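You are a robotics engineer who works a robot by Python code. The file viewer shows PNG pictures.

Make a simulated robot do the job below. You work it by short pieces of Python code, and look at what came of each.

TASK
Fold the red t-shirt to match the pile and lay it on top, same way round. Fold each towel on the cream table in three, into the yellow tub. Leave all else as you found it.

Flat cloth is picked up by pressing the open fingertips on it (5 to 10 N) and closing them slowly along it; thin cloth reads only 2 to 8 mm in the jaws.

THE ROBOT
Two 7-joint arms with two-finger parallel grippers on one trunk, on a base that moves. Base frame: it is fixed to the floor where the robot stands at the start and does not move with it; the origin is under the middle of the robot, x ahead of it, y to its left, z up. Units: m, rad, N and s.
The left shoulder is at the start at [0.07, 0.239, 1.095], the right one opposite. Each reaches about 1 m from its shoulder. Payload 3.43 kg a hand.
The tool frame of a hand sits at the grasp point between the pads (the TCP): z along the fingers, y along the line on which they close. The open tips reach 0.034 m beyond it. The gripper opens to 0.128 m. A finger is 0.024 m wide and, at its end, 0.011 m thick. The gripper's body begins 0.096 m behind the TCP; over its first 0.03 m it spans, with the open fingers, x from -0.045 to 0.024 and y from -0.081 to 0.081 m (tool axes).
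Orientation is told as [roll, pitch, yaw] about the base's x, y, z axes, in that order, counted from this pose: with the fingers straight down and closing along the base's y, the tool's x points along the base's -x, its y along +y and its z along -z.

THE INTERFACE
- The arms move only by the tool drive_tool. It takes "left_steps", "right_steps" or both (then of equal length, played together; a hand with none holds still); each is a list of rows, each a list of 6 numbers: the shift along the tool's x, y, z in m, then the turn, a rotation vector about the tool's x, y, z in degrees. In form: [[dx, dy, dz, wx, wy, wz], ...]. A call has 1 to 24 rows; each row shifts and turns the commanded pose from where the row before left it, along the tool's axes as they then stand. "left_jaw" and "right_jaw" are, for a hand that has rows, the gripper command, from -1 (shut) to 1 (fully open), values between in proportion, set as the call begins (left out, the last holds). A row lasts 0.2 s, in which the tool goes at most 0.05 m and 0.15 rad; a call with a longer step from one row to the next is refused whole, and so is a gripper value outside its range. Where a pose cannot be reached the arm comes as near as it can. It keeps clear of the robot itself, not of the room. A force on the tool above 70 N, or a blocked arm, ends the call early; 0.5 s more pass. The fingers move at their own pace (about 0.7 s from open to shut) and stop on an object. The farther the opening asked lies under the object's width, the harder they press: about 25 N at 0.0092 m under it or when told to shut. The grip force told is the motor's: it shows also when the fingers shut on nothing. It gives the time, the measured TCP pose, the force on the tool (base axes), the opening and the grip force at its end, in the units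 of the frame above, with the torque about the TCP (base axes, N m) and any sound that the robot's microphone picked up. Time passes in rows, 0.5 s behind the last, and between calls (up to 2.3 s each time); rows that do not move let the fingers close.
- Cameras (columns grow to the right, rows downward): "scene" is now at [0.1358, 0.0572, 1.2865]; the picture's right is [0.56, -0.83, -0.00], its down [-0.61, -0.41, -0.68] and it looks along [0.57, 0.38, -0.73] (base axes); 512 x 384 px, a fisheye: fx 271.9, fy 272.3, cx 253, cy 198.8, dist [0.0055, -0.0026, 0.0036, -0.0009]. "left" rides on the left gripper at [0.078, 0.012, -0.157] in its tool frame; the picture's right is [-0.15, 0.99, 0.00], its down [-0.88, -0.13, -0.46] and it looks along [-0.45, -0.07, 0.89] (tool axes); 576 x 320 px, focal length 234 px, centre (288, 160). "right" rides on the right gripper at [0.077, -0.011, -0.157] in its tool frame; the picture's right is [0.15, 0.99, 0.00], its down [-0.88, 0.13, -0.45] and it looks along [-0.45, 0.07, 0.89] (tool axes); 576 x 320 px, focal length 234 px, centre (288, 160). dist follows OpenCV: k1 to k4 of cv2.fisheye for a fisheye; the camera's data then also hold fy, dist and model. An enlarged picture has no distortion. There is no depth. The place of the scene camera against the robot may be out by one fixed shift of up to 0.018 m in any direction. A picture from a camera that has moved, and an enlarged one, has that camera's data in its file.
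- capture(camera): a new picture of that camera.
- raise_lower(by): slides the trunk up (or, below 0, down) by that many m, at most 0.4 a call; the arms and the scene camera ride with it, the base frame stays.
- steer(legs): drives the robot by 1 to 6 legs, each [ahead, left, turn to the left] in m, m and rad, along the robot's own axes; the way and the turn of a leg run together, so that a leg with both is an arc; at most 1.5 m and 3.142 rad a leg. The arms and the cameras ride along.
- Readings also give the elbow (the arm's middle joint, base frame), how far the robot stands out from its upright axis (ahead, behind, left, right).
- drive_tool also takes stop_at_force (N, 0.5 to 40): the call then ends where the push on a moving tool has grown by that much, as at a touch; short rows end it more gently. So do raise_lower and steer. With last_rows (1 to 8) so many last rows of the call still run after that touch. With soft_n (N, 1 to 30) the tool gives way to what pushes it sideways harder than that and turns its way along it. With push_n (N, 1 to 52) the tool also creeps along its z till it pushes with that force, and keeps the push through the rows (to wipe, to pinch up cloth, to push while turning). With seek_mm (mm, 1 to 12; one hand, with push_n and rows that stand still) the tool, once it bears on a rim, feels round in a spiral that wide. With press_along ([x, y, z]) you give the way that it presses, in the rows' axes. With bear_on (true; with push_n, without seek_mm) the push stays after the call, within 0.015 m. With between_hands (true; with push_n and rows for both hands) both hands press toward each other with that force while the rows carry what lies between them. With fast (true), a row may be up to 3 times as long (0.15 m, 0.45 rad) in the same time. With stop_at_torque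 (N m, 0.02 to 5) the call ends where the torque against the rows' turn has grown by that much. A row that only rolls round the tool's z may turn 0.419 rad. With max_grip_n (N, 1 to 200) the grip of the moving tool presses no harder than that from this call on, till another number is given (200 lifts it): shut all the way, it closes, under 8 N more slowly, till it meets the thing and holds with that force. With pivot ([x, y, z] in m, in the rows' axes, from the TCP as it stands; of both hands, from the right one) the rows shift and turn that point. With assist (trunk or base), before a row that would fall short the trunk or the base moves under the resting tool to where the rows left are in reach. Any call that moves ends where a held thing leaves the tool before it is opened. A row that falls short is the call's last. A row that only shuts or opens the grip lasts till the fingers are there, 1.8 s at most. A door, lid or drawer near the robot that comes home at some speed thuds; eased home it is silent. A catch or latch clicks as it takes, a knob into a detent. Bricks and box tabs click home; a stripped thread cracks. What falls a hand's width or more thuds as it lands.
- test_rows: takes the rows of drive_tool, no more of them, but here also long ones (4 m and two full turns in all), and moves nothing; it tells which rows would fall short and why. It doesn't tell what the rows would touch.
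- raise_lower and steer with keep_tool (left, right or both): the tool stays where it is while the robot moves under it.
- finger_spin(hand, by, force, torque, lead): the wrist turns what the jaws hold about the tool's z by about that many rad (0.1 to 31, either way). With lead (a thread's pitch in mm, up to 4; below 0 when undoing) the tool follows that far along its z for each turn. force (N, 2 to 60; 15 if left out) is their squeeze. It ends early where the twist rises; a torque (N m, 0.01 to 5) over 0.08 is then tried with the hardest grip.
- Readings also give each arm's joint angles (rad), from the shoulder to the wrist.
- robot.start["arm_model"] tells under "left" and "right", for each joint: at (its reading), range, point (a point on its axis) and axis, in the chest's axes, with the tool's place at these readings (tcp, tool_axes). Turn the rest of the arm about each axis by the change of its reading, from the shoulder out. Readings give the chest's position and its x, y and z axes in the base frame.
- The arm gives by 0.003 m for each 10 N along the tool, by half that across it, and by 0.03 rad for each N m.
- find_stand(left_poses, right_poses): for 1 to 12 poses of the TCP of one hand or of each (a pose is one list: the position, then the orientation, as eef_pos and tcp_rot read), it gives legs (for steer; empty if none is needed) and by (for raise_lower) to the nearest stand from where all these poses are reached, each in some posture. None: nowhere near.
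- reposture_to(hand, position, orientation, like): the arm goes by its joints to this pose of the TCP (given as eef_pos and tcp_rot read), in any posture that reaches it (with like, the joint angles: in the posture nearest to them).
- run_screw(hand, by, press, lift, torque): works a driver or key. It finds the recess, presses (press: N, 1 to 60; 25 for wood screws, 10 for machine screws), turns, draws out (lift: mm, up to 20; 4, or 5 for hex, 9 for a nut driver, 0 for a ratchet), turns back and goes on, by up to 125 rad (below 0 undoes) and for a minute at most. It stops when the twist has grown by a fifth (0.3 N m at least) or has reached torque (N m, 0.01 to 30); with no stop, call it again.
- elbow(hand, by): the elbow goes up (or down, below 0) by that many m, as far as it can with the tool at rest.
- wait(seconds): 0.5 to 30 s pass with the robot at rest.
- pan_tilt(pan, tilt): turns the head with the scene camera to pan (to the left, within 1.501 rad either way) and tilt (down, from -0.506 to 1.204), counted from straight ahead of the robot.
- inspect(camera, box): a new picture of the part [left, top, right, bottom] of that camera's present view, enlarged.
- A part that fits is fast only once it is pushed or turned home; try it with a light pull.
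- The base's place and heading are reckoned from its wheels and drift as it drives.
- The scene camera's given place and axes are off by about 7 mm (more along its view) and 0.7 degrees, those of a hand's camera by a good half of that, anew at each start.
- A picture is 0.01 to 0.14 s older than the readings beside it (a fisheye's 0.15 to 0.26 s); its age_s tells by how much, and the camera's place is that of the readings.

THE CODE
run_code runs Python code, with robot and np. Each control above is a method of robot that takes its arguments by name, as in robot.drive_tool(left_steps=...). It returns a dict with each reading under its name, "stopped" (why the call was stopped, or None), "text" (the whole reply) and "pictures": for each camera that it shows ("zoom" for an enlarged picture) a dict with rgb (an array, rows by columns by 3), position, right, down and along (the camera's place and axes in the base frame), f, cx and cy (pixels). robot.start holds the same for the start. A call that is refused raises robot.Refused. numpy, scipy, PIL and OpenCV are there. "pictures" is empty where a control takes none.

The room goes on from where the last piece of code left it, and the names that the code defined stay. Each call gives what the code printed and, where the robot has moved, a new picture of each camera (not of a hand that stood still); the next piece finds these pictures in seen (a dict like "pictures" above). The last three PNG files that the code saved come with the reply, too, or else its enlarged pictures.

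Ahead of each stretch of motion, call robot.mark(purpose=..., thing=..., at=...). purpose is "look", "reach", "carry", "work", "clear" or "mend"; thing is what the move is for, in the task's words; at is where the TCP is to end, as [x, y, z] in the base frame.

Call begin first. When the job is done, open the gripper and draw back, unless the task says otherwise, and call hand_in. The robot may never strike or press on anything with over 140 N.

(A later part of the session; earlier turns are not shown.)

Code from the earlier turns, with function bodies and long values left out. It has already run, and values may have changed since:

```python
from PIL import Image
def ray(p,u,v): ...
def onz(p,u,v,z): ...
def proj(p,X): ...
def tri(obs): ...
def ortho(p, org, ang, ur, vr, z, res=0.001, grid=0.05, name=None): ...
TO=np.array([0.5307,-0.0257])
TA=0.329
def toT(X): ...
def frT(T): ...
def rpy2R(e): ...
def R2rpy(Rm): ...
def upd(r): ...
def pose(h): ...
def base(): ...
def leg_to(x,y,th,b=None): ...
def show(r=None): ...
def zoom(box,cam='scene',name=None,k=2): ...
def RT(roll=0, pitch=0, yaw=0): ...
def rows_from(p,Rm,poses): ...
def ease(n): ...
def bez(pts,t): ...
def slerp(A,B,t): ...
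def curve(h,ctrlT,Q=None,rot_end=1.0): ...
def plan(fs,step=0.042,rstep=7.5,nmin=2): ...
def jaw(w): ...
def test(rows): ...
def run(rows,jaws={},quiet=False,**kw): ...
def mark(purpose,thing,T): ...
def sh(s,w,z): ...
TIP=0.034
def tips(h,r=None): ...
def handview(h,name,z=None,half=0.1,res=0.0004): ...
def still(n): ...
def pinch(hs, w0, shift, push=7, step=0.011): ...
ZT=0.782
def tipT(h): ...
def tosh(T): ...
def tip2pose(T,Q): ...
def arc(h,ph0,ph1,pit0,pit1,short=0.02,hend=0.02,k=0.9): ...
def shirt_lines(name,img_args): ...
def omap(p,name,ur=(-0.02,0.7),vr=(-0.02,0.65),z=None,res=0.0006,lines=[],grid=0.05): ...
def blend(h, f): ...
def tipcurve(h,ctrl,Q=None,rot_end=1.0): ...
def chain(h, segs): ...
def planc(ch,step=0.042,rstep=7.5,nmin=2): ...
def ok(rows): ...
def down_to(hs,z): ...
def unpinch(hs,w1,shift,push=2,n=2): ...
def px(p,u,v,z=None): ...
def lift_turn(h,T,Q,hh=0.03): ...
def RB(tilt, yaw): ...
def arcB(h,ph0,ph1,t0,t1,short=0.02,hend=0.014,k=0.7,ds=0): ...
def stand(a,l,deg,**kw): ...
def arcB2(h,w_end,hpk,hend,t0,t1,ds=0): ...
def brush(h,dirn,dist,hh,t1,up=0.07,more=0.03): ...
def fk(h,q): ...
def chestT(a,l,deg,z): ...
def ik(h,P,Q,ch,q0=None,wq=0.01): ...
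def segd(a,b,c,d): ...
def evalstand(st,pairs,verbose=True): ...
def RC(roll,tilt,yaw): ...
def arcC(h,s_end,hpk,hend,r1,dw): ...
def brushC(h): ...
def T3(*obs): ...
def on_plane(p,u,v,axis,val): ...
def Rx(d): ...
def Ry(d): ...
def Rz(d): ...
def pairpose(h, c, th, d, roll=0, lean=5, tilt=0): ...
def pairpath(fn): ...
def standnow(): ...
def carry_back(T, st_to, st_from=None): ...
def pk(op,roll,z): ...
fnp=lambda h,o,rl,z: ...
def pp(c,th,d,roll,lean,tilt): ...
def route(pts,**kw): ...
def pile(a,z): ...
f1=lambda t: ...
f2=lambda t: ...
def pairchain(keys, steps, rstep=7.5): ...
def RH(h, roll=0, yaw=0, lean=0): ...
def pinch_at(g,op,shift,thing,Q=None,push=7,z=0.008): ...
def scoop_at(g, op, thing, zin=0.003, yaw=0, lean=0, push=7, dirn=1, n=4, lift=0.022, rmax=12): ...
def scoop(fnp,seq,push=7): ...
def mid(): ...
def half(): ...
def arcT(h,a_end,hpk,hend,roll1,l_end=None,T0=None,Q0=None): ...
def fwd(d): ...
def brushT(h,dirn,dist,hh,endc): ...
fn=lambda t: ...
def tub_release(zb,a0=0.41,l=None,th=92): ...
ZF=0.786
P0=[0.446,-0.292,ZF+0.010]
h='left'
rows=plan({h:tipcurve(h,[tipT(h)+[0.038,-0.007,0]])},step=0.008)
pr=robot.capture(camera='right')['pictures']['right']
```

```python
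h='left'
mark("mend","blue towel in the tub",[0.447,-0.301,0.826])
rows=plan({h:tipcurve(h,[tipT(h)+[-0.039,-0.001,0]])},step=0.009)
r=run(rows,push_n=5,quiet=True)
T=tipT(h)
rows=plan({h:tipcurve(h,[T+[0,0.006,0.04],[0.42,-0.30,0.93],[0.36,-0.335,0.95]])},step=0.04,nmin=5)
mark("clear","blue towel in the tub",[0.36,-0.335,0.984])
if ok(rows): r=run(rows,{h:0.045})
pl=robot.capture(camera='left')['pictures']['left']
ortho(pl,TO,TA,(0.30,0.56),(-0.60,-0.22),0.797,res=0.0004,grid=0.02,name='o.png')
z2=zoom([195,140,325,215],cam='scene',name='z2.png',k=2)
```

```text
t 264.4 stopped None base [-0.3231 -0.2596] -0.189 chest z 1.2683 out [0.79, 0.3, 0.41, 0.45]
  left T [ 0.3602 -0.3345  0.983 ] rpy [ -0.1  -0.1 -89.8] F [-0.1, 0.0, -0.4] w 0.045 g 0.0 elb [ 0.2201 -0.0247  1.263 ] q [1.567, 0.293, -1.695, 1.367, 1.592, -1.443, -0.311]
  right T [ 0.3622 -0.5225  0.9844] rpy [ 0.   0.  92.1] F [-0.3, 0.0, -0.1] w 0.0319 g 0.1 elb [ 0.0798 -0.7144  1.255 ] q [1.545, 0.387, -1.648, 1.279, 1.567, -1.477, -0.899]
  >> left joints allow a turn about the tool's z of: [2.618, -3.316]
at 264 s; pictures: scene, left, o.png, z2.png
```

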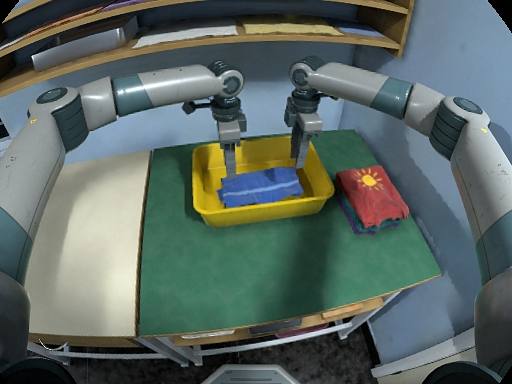

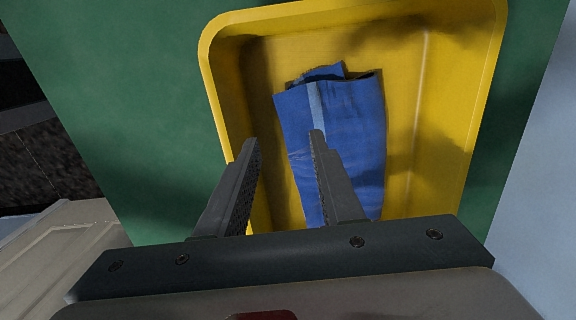

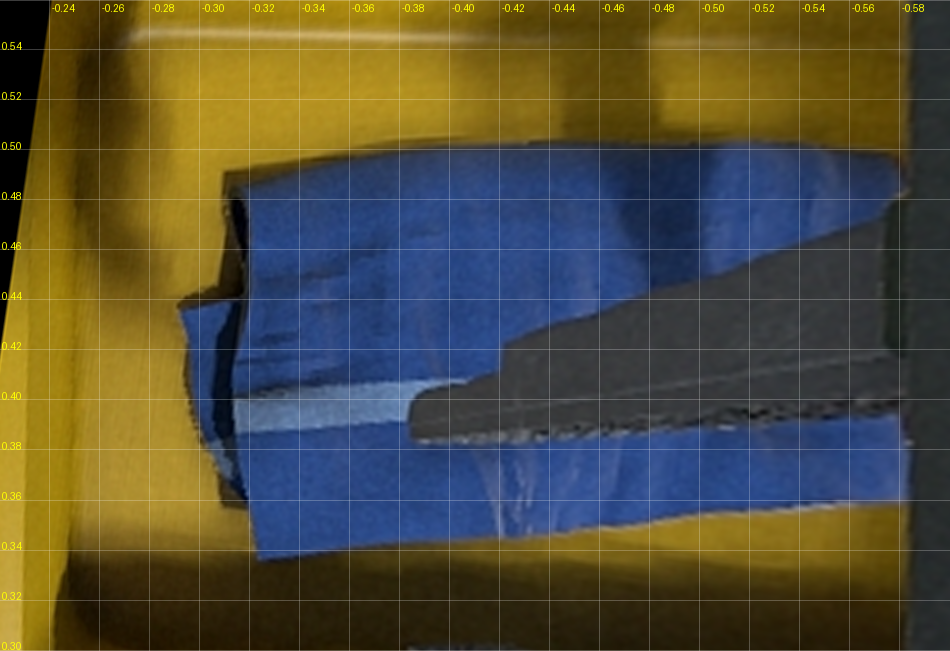

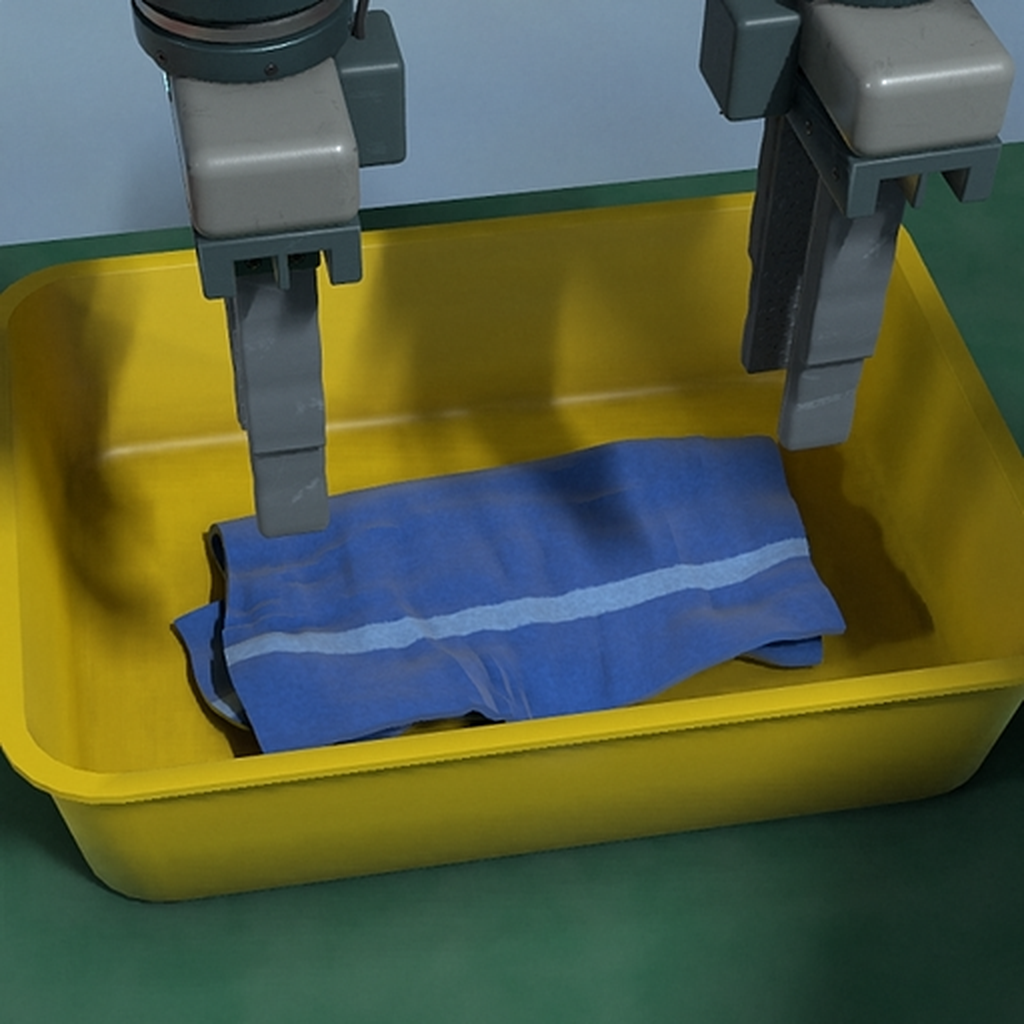

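```python
mark("reach","orange towel",[0.365,0.67,0.983])
r=route([(-0.335,0.15,-5),(-0.32,0.62,0)])
p=robot.capture(camera='scene')['pictures']['scene']
Image.fromarray(p['rgb']).resize((1024,768),Image.LANCZOS).save('s.png')
omap(p,'o.png',ur=(-0.03,0.78),vr=(0.25,0.95),res=0.0008)
```

```text
t 269.2 stopped None base [-0.3157  0.6346] -0.008 chest z 1.2683 out [0.79, 0.3, 0.41, 0.44]
  left T [0.367  0.6913 0.9827] rpy [ -0.3  -0.4 -79.4] F [-0.3, -0.2, -0.2] w 0.045 g 0.0 elb [0.1732 0.9676 1.263 ] q [1.567, 0.293, -1.695, 1.365, 1.593, -1.443, -0.312]
  right T [0.4033 0.5068 0.9848] rpy [  0.    0.3 102.7] F [-0.5, -0.1, 0.3] w 0.0319 g 0.0 elb [0.1612 0.2638 1.255 ] q [1.545, 0.387, -1.649, 1.281, 1.567, -1.477, -0.899]
at 269 s; pictures: scene, right, left, s.png, o.png
```

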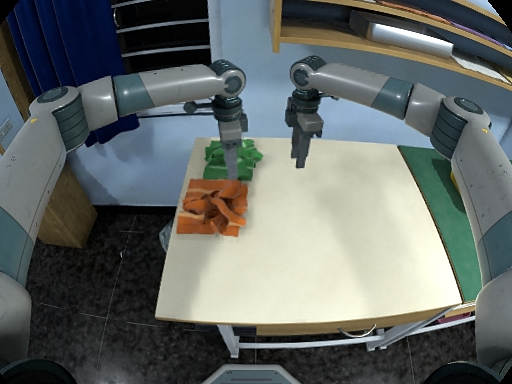

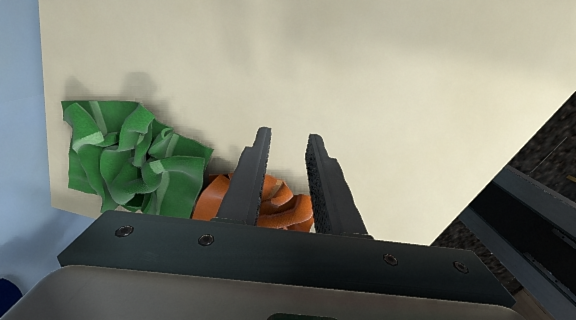

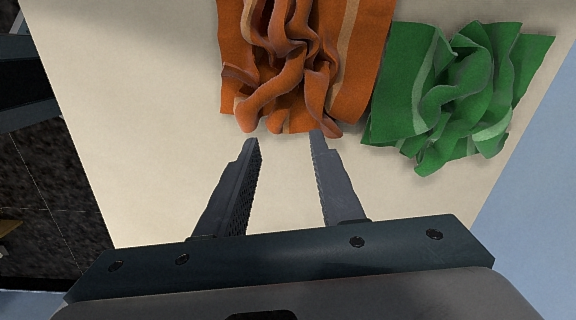

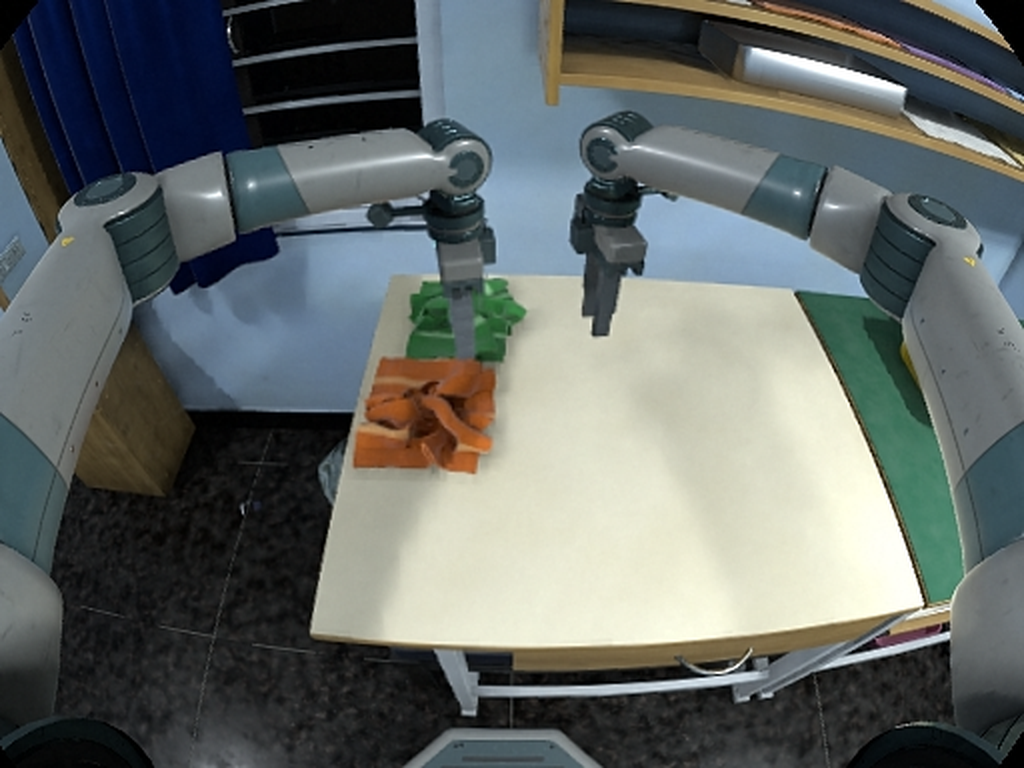

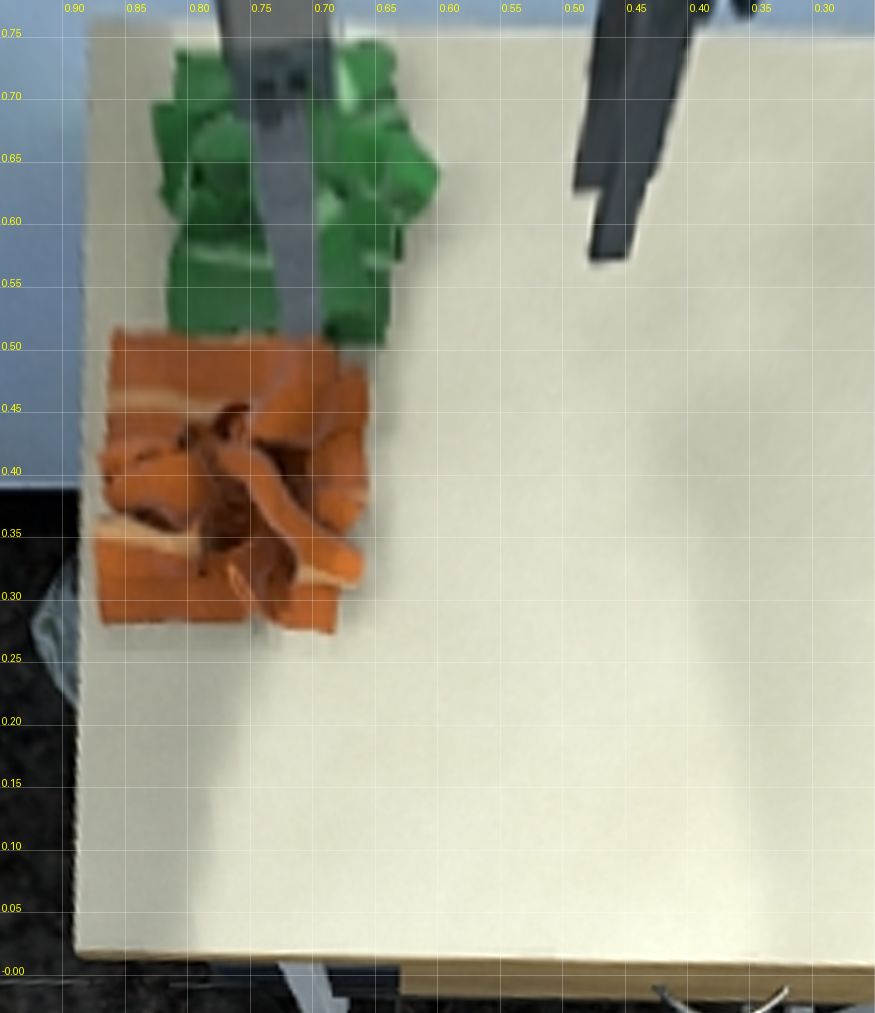

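```python
z=zoom([168,168,258,246],name='z.png',k=2)
omap(z,'o.png',ur=(0.22,0.54),vr=(0.62,0.92),res=0.0003,grid=0.02,z=ZT+0.003)
pl=robot.capture(camera='left')['pictures']['left']
omap(pl,'o2.png',ur=(0.22,0.76),vr=(0.56,0.86),res=0.0005,grid=0.02,z=ZT+0.003)
```

```text
at 269 s; pictures: z.png, o.png, o2.png
```

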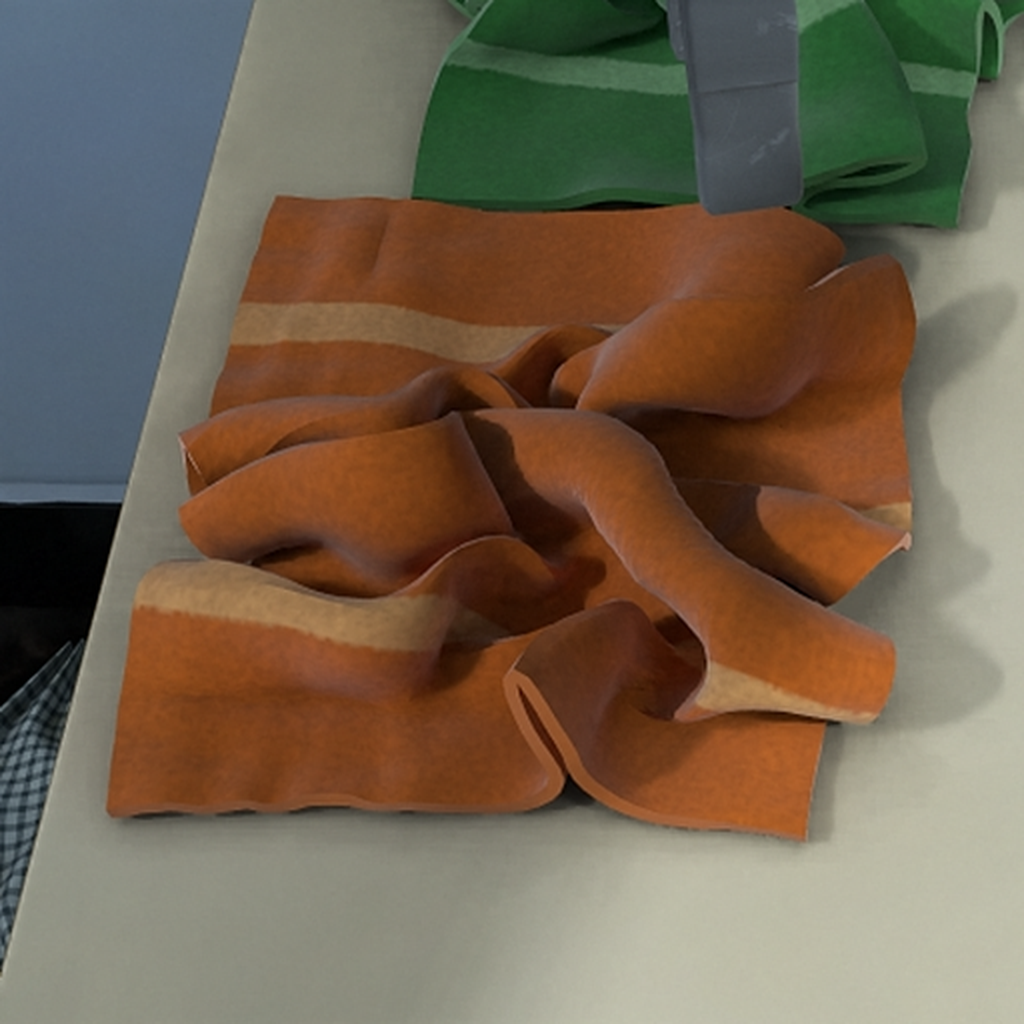

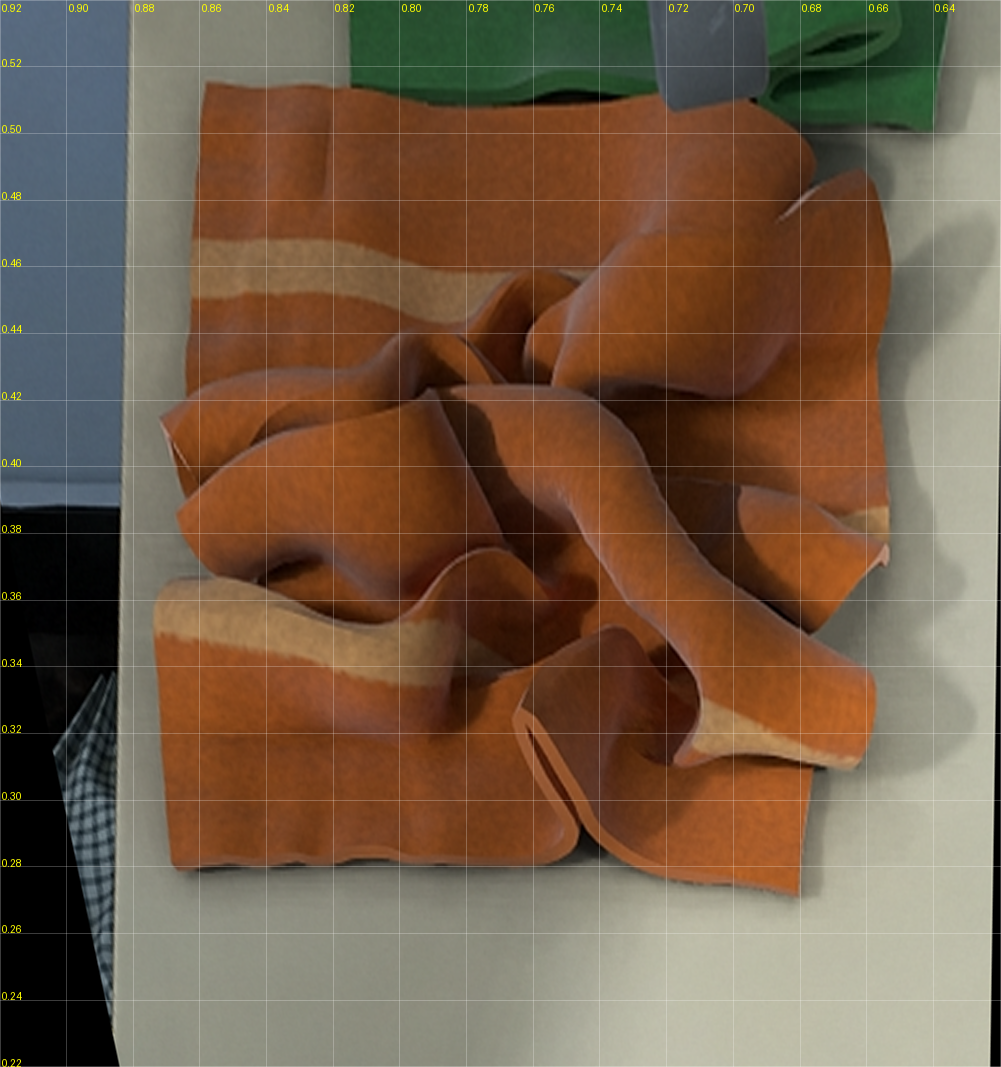

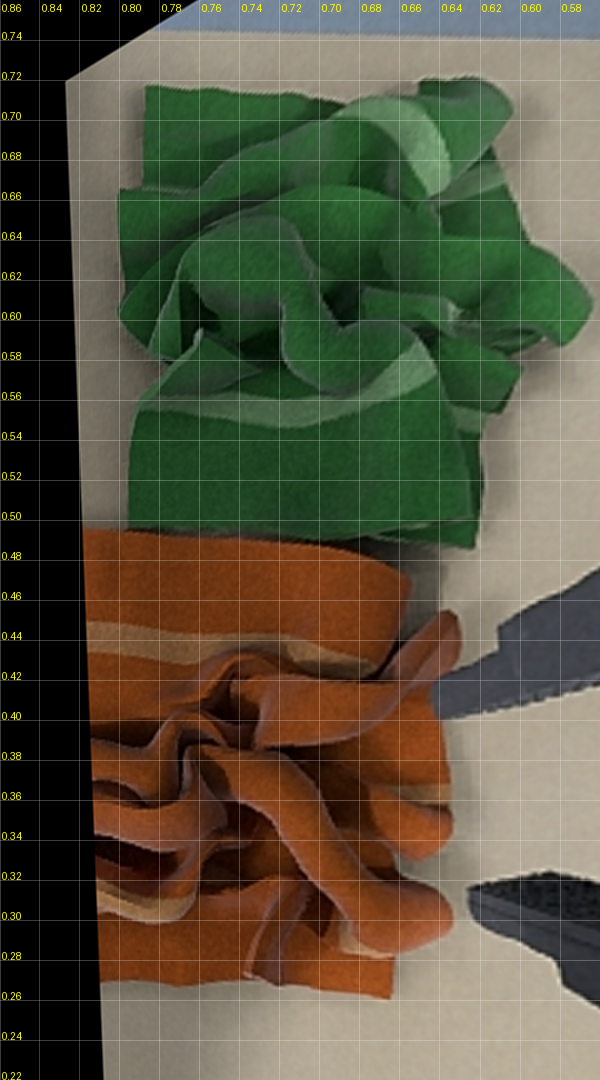

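```python
g={'left':[0.252,0.840,ZT+0.035],'right':[0.243,0.692,ZT+0.035]}
fs={'left':tipcurve('left',[[0.30,0.82,0.94],[0.252,0.84,0.89],g['left']],RH('left',0,0,3)),
    'right':tipcurve('right',[[0.30,0.62,0.94],[0.243,0.692,0.89],g['right']],RH('right',0,0,3))}
rows=plan(fs,step=0.042)
print(len(rows['left']))
if ok(rows):
    mark("reach","orange towel's near corners",[0.252,0.84,ZT+0.069])
    r=run(rows,{'left':0.045,'right':0.045})
    handview('left','hl.png',half=0.08,res=0.0003); handview('right','hr.png',half=0.08,res=0.0003)
```

```text
10
t 272.7 stopped None base [-0.3157  0.6351] -0.008 chest z 1.2682 out [0.63, 0.3, 0.57, 0.35]
  left T [0.2528 0.8392 0.8518] rpy [ -0.1  -2.8 -90.1] F [-0.1, 0.2, -0.7] w 0.045 g 0.0 elb [0.0925 1.1304 1.197 ] q [1.384, 0.709, -1.798, 1.819, 1.356, -1.227, -0.415]
  right T [0.2432 0.6881 0.8509] rpy [ 0.2 -3.  90. ] F [-0.2, -0.2, 0.2] w 0.045 g 0.1 elb [0.1662 0.3529 1.162 ] q [1.33, 0.178, -1.73, 1.581, 1.333, -1.325, -0.126]
  >> left joints allow a turn about the tool's z of: [2.618, -3.491]
  >> right joints allow a turn about the tool's z of: [3.491, -2.793]
at 273 s; pictures: scene, right, left, hl.png, hr.png
```

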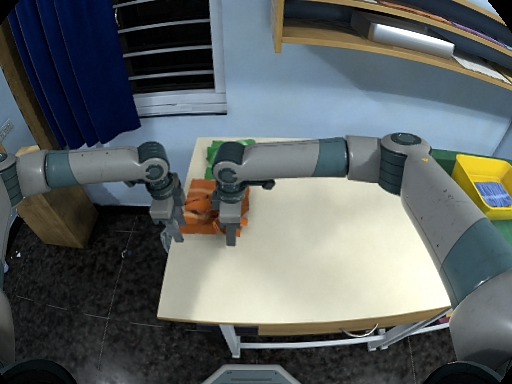

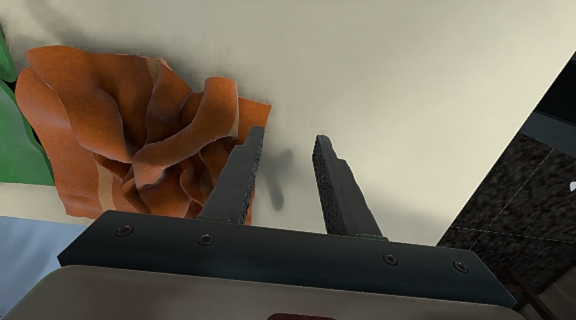

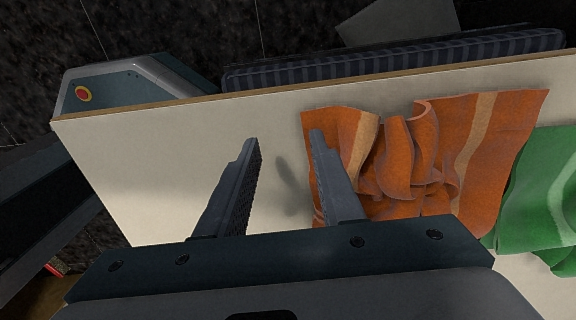

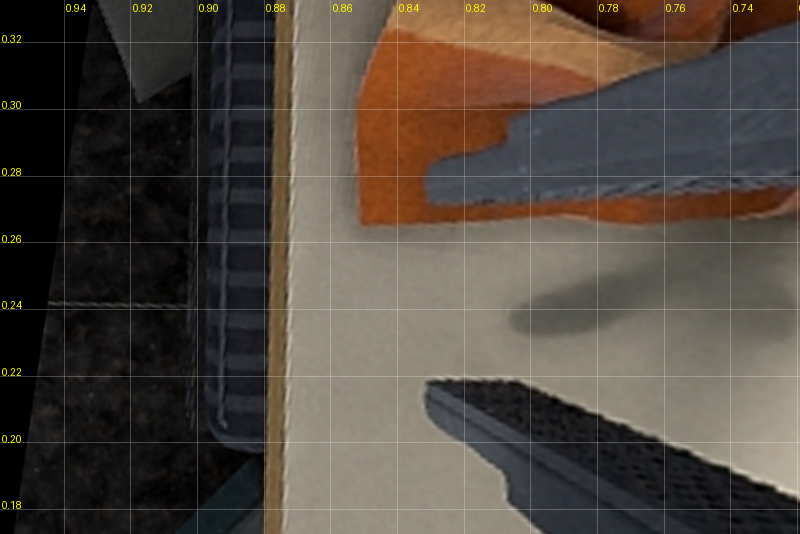

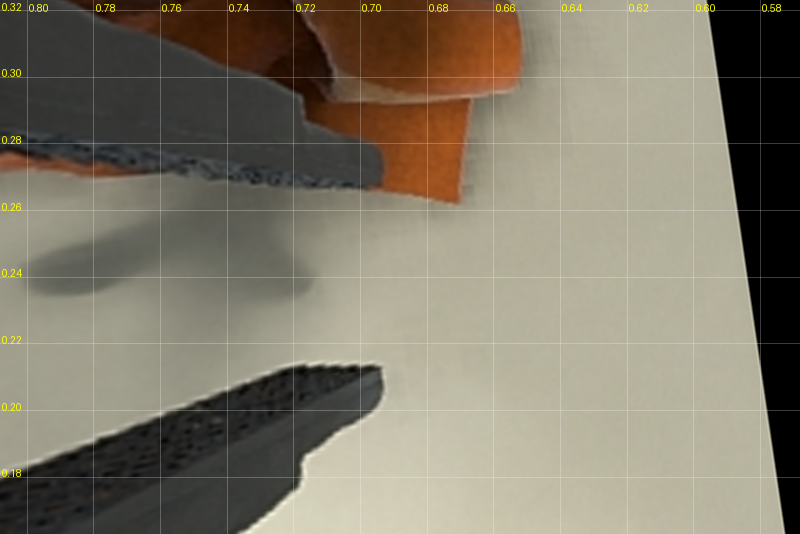

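```python
def scoop_at(g,op,thing,zin=0.003,yaw=0,lean=0,push=7,dirn=1,n=4,lift=0.022,rmax=12,front=False,**kw):
    hs=list(g)
    def fnp(h,o,rl,z):
        if h is None: return hs
        u=np.array([np.cos(np.radians(yaw)),np.sin(np.radians(yaw))])
        return tip2pose(np.r_[np.array(g[h])-dirn*u*o/2,z],RH(h,dirn*rl,yaw,lean))
    ops=list(np.linspace(op,0.013,n))+[0.008]
    rl=lambda o:-min(rmax,np.degrees(np.arcsin(min(0.9,zin/(o+0.011)))))
    seq=[(o,rl(o)) for o in ops]
    fs={}
    for h in hs:
        P,Q=fnp(h,op,seq[0][1],ZT+zin/2+0.005); T=toT(P+Q[:,2]*TIP); T0=tipT(h)
        ctrl=[[T[0],T[1],ZT+lift+0.012],T]
        if T0[2]<ZT+lift-0.005: ctrl=[[T0[0],T0[1],ZT+lift*1.6],[T[0],T[1],ZT+lift*1.6],T]
        if front: ctrl=[[T0[0]+0.002*dirn,T[1],ZT+0.009],[T[0]-0.012*dirn,T[1],ZT+0.010],T]
        fs[h]=tipcurve(h,ctrl,Q,0.8)
    rows=plan(fs,step=0.016,nmin=4)
    if not ok(rows): return None
    mark("reach",thing,toT(fs[hs[0]](1)[0]))
    r=run(rows,{h:op for h in hs},quiet=True,**kw)
    r=run({h:still(6) for h in hs},push_n=push,quiet=True)
    print('touch',[(h,r[h+'_wrist_force'][2],[round(float(t[2])-ZT,4) for t in tips(h)]) for h in hs])
    mark("work",thing,toT(fnp(hs[0],0.008,seq[-1][1],ZT+0.003)[0]))
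    return scoop(fnp,seq,push=push)
r=scoop_at({'left':[0.303,0.836],'right':[0.298,0.689]},0.044,"orange towel's near corners",zin=0.002,dirn=1,rmax=3,front=True)
z=zoom([160,175,270,255],name='z.png',k=2)
pl=zoom([200,70,400,200],cam='left',name='zl.png',k=1); pr=zoom([180,70,380,200],cam='right',name='zr.png',k=1)
```

```text
touch [('left', 6.6, [0.0001, 0.0026]), ('right', 6.3, [0.0018, -0.0008])]
[('left', 0.0329, 7.2, [0.0001, 0.0022]), ('right', 0.0329, 5.8, [0.0016, -0.0005])]
[('left', 0.0229, 7.7, [0.0005, 0.0022]), ('right', 0.0239, 5.3, [0.0016, -0.0003])]
t 277.9 stopped stopped in row 2 (left hand): the held thing left the tool; the commanded pose is now the measured one base [-0.3156  0.635 ] -0.008 chest z 1.2676 out [0.67, 0.3, 0.55, 0.33]
  left T [0.2914 0.8367 0.8177] rpy [  3.   -0.1 -90. ] F [-2.8, -0.1, 4.5] w 0.0124 g 0.1 elb [0.1065 1.1035 1.177 ] q [1.34, 0.632, -1.808, 1.676, 1.281, -1.201, -0.442]
  right T [0.286  0.6905 0.8174] rpy [-2.6 -0.1 90.4] F [-2.4, -0.8, 4.3] w 0.0155 g 5.8 elb [0.1655 0.3817 1.15  ] q [1.307, 0.108, -1.768, 1.389, 1.299, -1.293, -0.227]
  >> left joints allow a turn about the tool's z of: [2.618, -4.014]
  >> right joints allow a turn about the tool's z of: [3.84, -2.793]
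  >> stopped in row 2 (left hand): the held thing left the tool; the commanded pose is now the measured one
[('left', 0.0124, 4.5, [0.0011, 0.0024]), ('right', 0.0155, 4.3, [0.002, 0.0008])]
[('left', 0.005, 6.3, [0.0012, 0.0021]), ('right', 0.0062, 6.9, [0.0026, 0.0018])]
t 278.9 stopped None base [-0.3157  0.6351] -0.006 chest z 1.2678 out [0.67, 0.3, 0.55, 0.32]
  left T [0.2924 0.8368 0.8176] rpy [  2.9  -0.1 -90. ] F [-4.1, -1.5, 6.3] w 0.005 g 4.0 elb [0.1072 1.1022 1.177 ] q [1.339, 0.63, -1.806, 1.667, 1.286, -1.201, -0.45]
  right T [0.2884 0.6915 0.8182] rpy [-2.6 -0.3 90.5] F [-1.5, 0.4, 6.9] w 0.0062 g 5.8 elb [0.1649 0.383  1.15  ] q [1.307, 0.105, -1.765, 1.379, 1.3, -1.292, -0.239]
  >> left joints allow a turn about the tool's z of: [2.618, -4.014]
  >> right joints allow a turn about the tool's z of: [3.84, -2.793]
at 279 s; pictures: scene, right, left, z.png, zl.png, zr.png
```

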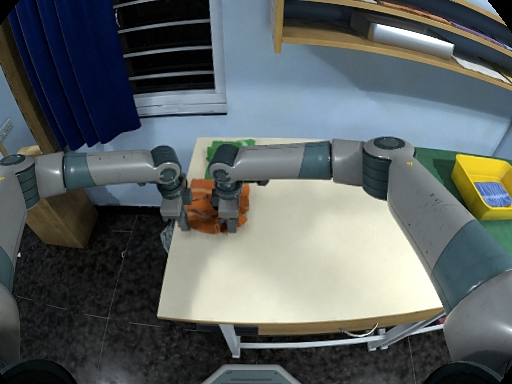

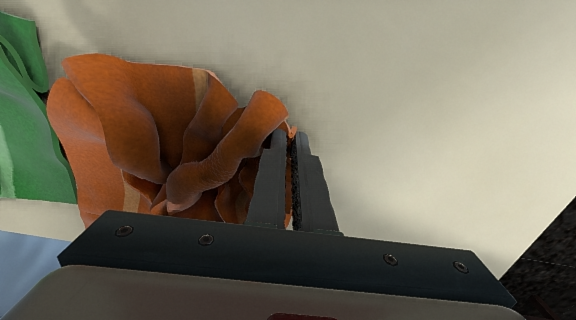

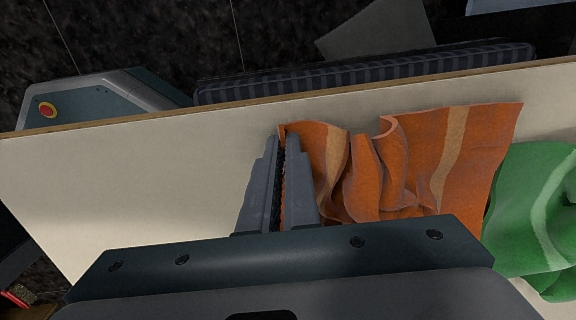

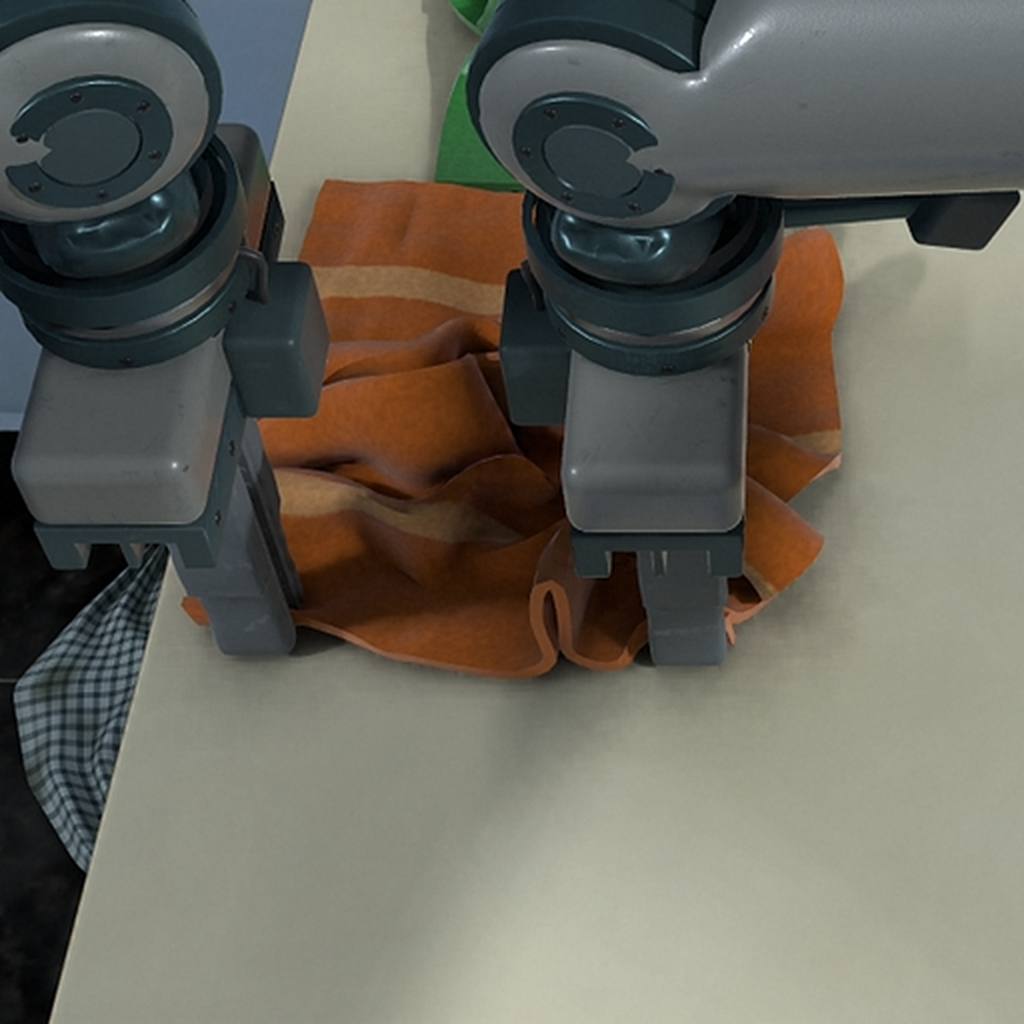

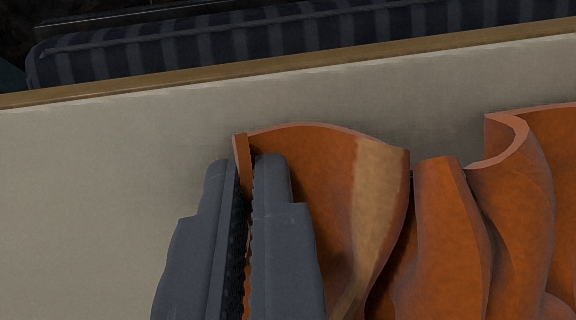

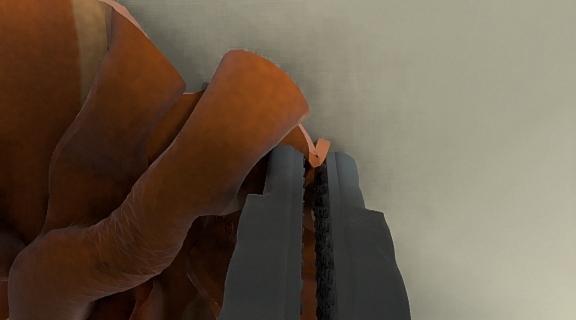

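```python
LC=0.48
c0=mid(); d0=half(); print(c0,d0)
ctrl=[c0,[0.33,0.74,0.92],[0.35,0.66,1.15],[0.40,LC,ZT+0.46]]
fn=lambda t:(bez(ctrl,t),90,d0+(0.108-d0)*min(1,t/0.6),-3-42*t*t,0,0)
rows=plan(pairpath(fn),step=0.04)
print(len(rows['left']))
if ok(rows):
    mark("work","orange towel (lift to spread)",[0.376,LC+0.108,ZT+0.484])
    r=run(rows)
    p=robot.capture(camera='scene')['pictures']['scene']
    Image.fromarray(p['rgb']).resize((1024,768),Image.LANCZOS).save('s.png')
```

```text
[0.2921 0.7642 0.7839] 0.07254799727550505
20
t 284.4 stopped None base [-0.3157  0.6351] -0.008 chest z 1.2681 out [0.73, 0.3, 0.34, 0.62]
  left T [0.3761 0.5871 1.2631] rpy [ 45.2  -0.1 -90. ] F [1.1, 1.8, 1.3] w 0.0047 g 2.8 elb [0.1517 0.9232 1.424 ] q [1.946, 0.188, -1.604, 1.703, 1.148, -1.518, -0.033]
  right T [0.3742 0.3717 1.2626] rpy [-45.    0.2  90. ] F [0.2, 1.9, 1.0] w 0.005 g 2.9 elb [0.0356 0.0879 1.361 ] q [1.88, 0.878, -1.517, 1.99, 1.159, -1.412, -0.438]
  >> left joints allow a turn about the tool's z of: [2.967, -3.316]
  >> right joints allow a turn about the tool's z of: [3.84, -2.618]
at 285 s; pictures: scene, right, left, s.png
```

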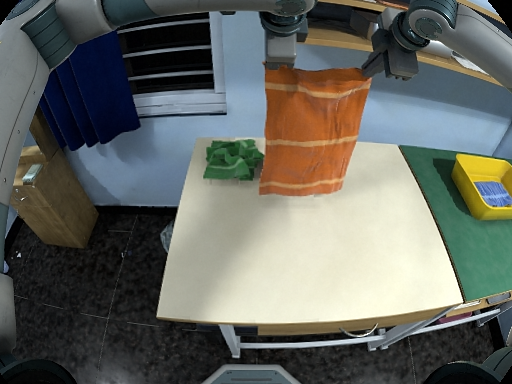

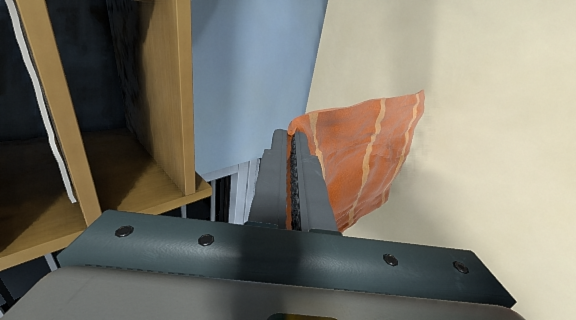

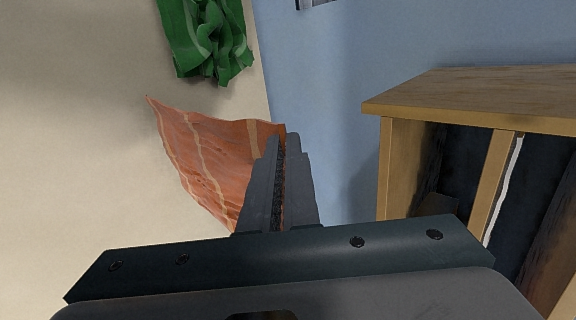

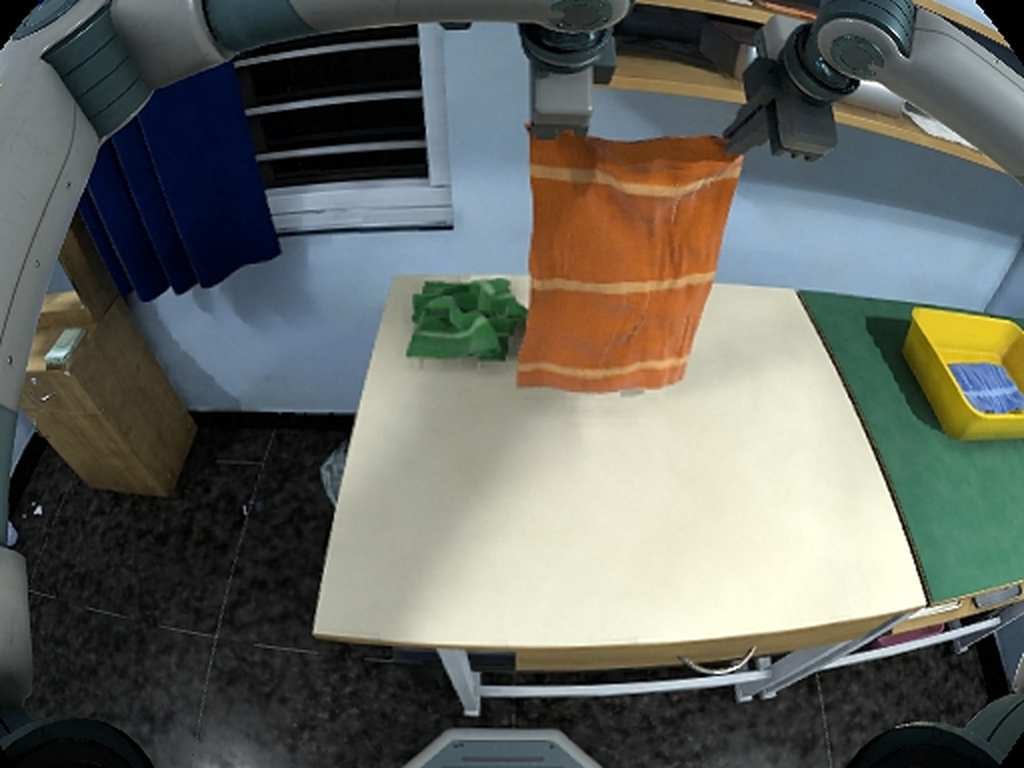

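```python
z=zoom([245,50,385,205],name='z.png',k=2)
zl=zoom([120,70,320,240],cam='left',name='zl.png',k=2); zr=zoom([260,70,450,240],cam='right',name='zr.png',k=2)
print(tips('left'),tips('right'))
```

```text
[array([0.7146, 0.6574, 1.2336]), array([0.7251, 0.661 , 1.2447])] [array([0.7928, 0.4565, 1.2442]), array([0.7821, 0.4528, 1.2329])]
at 288 s; pictures: z.png, zl.png, zr.png
```

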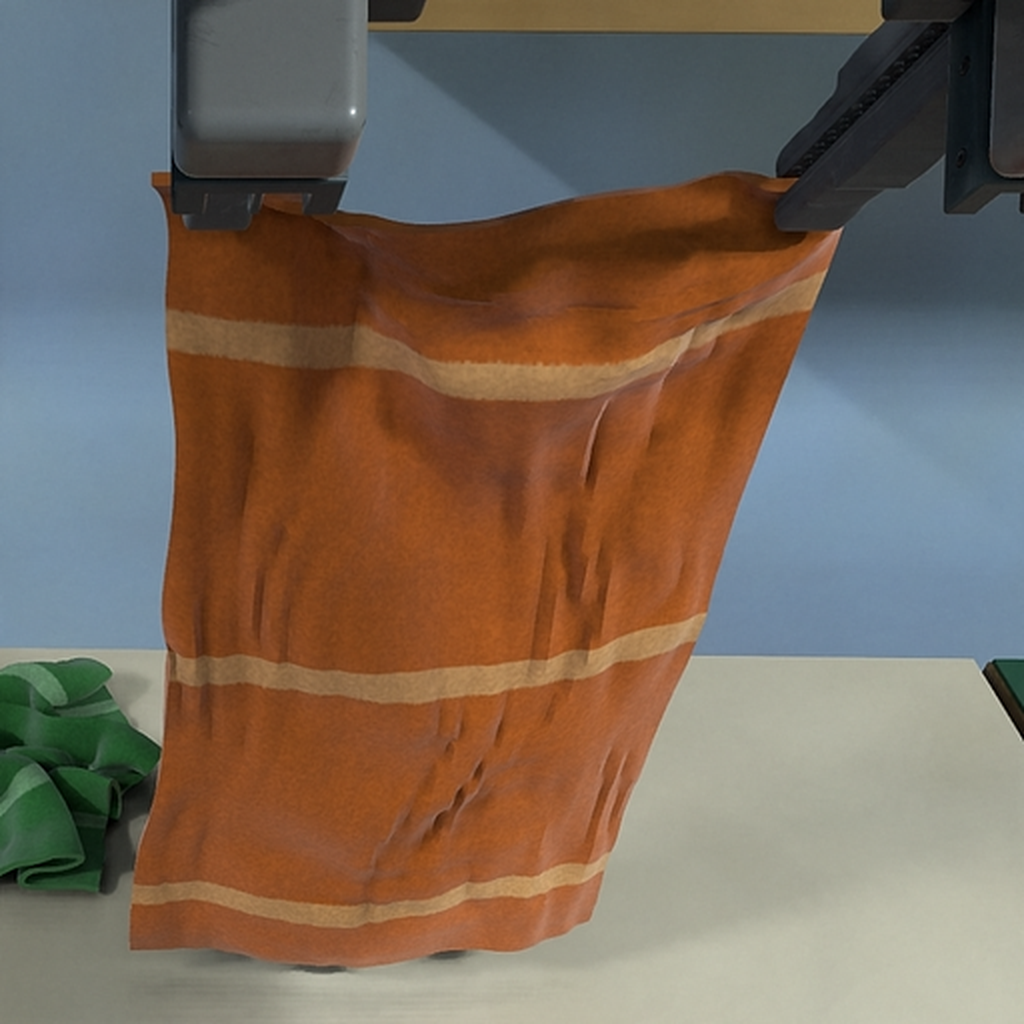

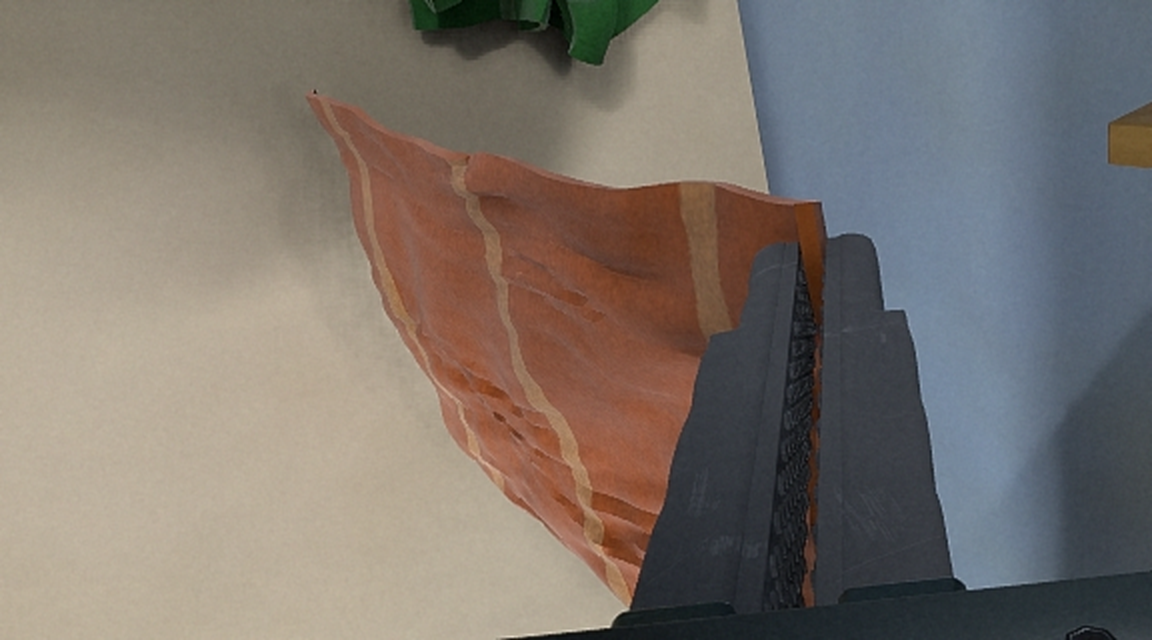

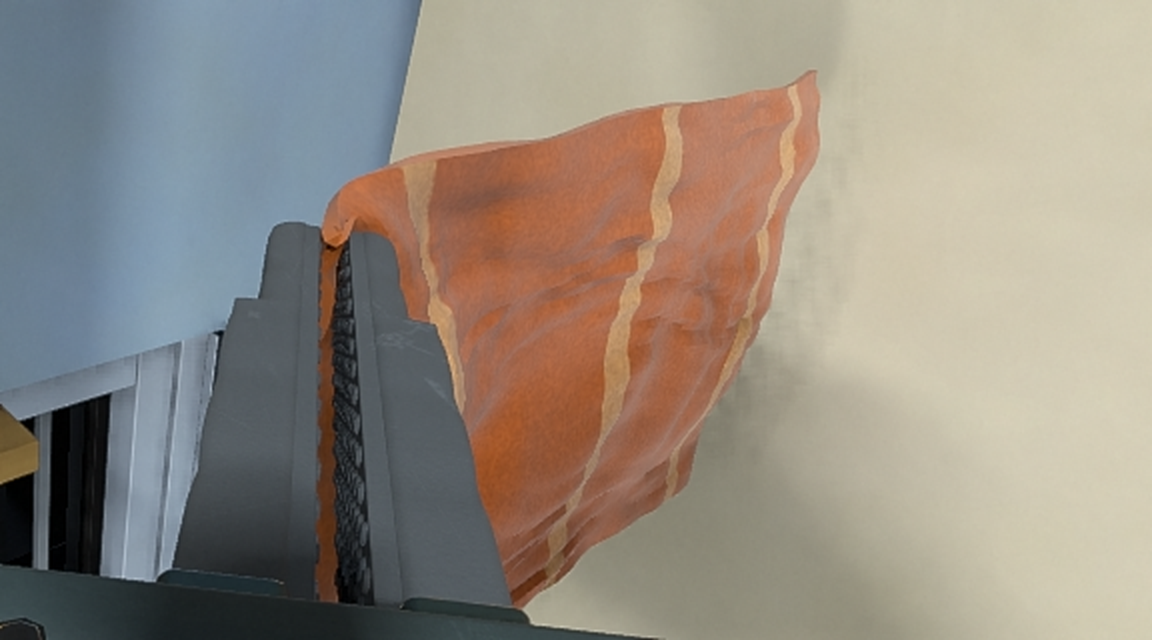

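```python
def t2(a,pa,b,pb): return T3((a,pa[0]/2,pa[1]/2),(b,pb[0]/2,pb[1]/2))
for n,pa,pb in [('Lbot',(131,948),(310,95)),('Ls3',(133,895),(325,103)),('Ls2',(170,668),(460,165)),('Ls1',(168,330),(697,184)),('Ltop',(152,178),(808,203))]:
    print(n,t2(z,pa,zl,pb))
for n,pa,pb in [('Rbot',(592,918),(815,72)),('Rs3',(607,865),(794,86)),('Rs2',(703,627),(672,107)),('Rs1',(820,290),(420,163))]:
    print(n,t2(z,pa,zr,pb))
print(tipT('left'),tipT('right'))
# intersect with plane a=0.405
for n,pa in [('Lbot',(131,948)),('Ls3',(133,895)),('Ls2',(170,668)),('Ls1',(168,330)),('Rbot',(592,918)),('Rs3',(607,865)),('Rs2',(703,627)),('Rs1',(820,290)),('Mbot',(350,966))]:
    print(n,px(z,pa[0]/2,pa[1]/2,ZT))
```

```text
Lbot (array([0.4061, 0.6108, 0.8362]), [0.0036, 0.0036])
Ls3 (array([0.3987, 0.6107, 0.8866]), [0.0035, 0.0035])
Ls2 (array([0.3962, 0.5958, 1.0389]), [0.0041, 0.0041])
Ls1 (array([0.395 , 0.6046, 1.1966]), [0.0017, 0.0017])
Ltop (array([0.3785, 0.6129, 1.2571]), [0.0016, 0.0016])
Rbot (array([0.4256, 0.3448, 0.8363]), [0.0027, 0.0027])
Rs3 (array([0.4196, 0.3496, 0.8843]), [0.0032, 0.0032])
Rs2 (array([0.4107, 0.3495, 1.0468]), [0.0028, 0.0028])
Rs1 (array([0.4062, 0.3545, 1.203 ]), [0.0028, 0.0028])
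[0.4003 0.587  1.2391] [0.3982 0.3716 1.2385]
Lbot [0.4553 0.6126 0.782 ]
Ls3 [0.5013 0.6105 0.782 ]
Ls2 [0.7388 0.5785 0.782 ]
Ls1 [1.2853 0.5612 0.782 ]
Rbot [0.4798 0.3215 0.782 ]
Rs3 [0.5275 0.3011 0.782 ]
Rs2 [0.7884 0.1674 0.782 ]
Rs1 [ 1.3706 -0.1114  0.782 ]
Mbot [0.4397 0.4787 0.782 ]
at 288 s; pictures: none, as the robot has not moved
```

```python
keys=[(mid(),90,half(),-45,0,0),
      ([[0.47,LC,1.235],[0.51,LC,1.205]],90,0.112,-50,0,0),
      ([[0.40,LC,1.11],[0.22,LC,0.93],[0.15,LC,ZT+0.05]],90,0.113,-20,0,0),
      ([[0.11,LC,ZT+0.025],[0.075,LC,ZT+0.02]],90,0.113,0,0,0)]
rows=pairchain(keys,[0.03,0.036,0.024])
print(len(rows['left']))
if ok(rows):
    mark("work","orange towel (lay flat)",[0.075,LC+0.113,ZT+0.054])
    r=run(rows)
    z=zoom([225,165,395,325],name='z.png',k=2)
    omap(z,'o.png',ur=(0.0,0.56),vr=(0.26,0.70),res=0.0006,grid=0.02,z=ZT+0.003)
```

```text
30
t 295.1 stopped None base [-0.3157  0.6351] -0.008 chest z 1.2686 out [0.56, 0.3, 0.35, 0.66]
  left T [0.0751 0.5953 0.8366] rpy [ -0.4   0.3 -90.1] F [0.4, -0.1, 0.2] w 0.0028 g 24.6 elb [0.1608 0.9159 1.139 ] q [1.283, 0.168, -1.847, 2.025, 1.173, -1.421, 0.36]
  right T [0.0761 0.3694 0.8357] rpy [ 0.1 -0.3 89.7] F [0.6, 0.2, 0.1] w 0.0034 g 25.0 elb [0.0009 0.0575 1.183 ] q [1.276, 0.983, -1.885, 2.316, 1.052, -1.286, -0.133]
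  >> left joints allow a turn about the tool's z of: [3.665, -2.967]
  >> right joints allow a turn about the tool's z of: [3.316, -3.142]
at 295 s; pictures: scene, right, left, z.png, o.png
```

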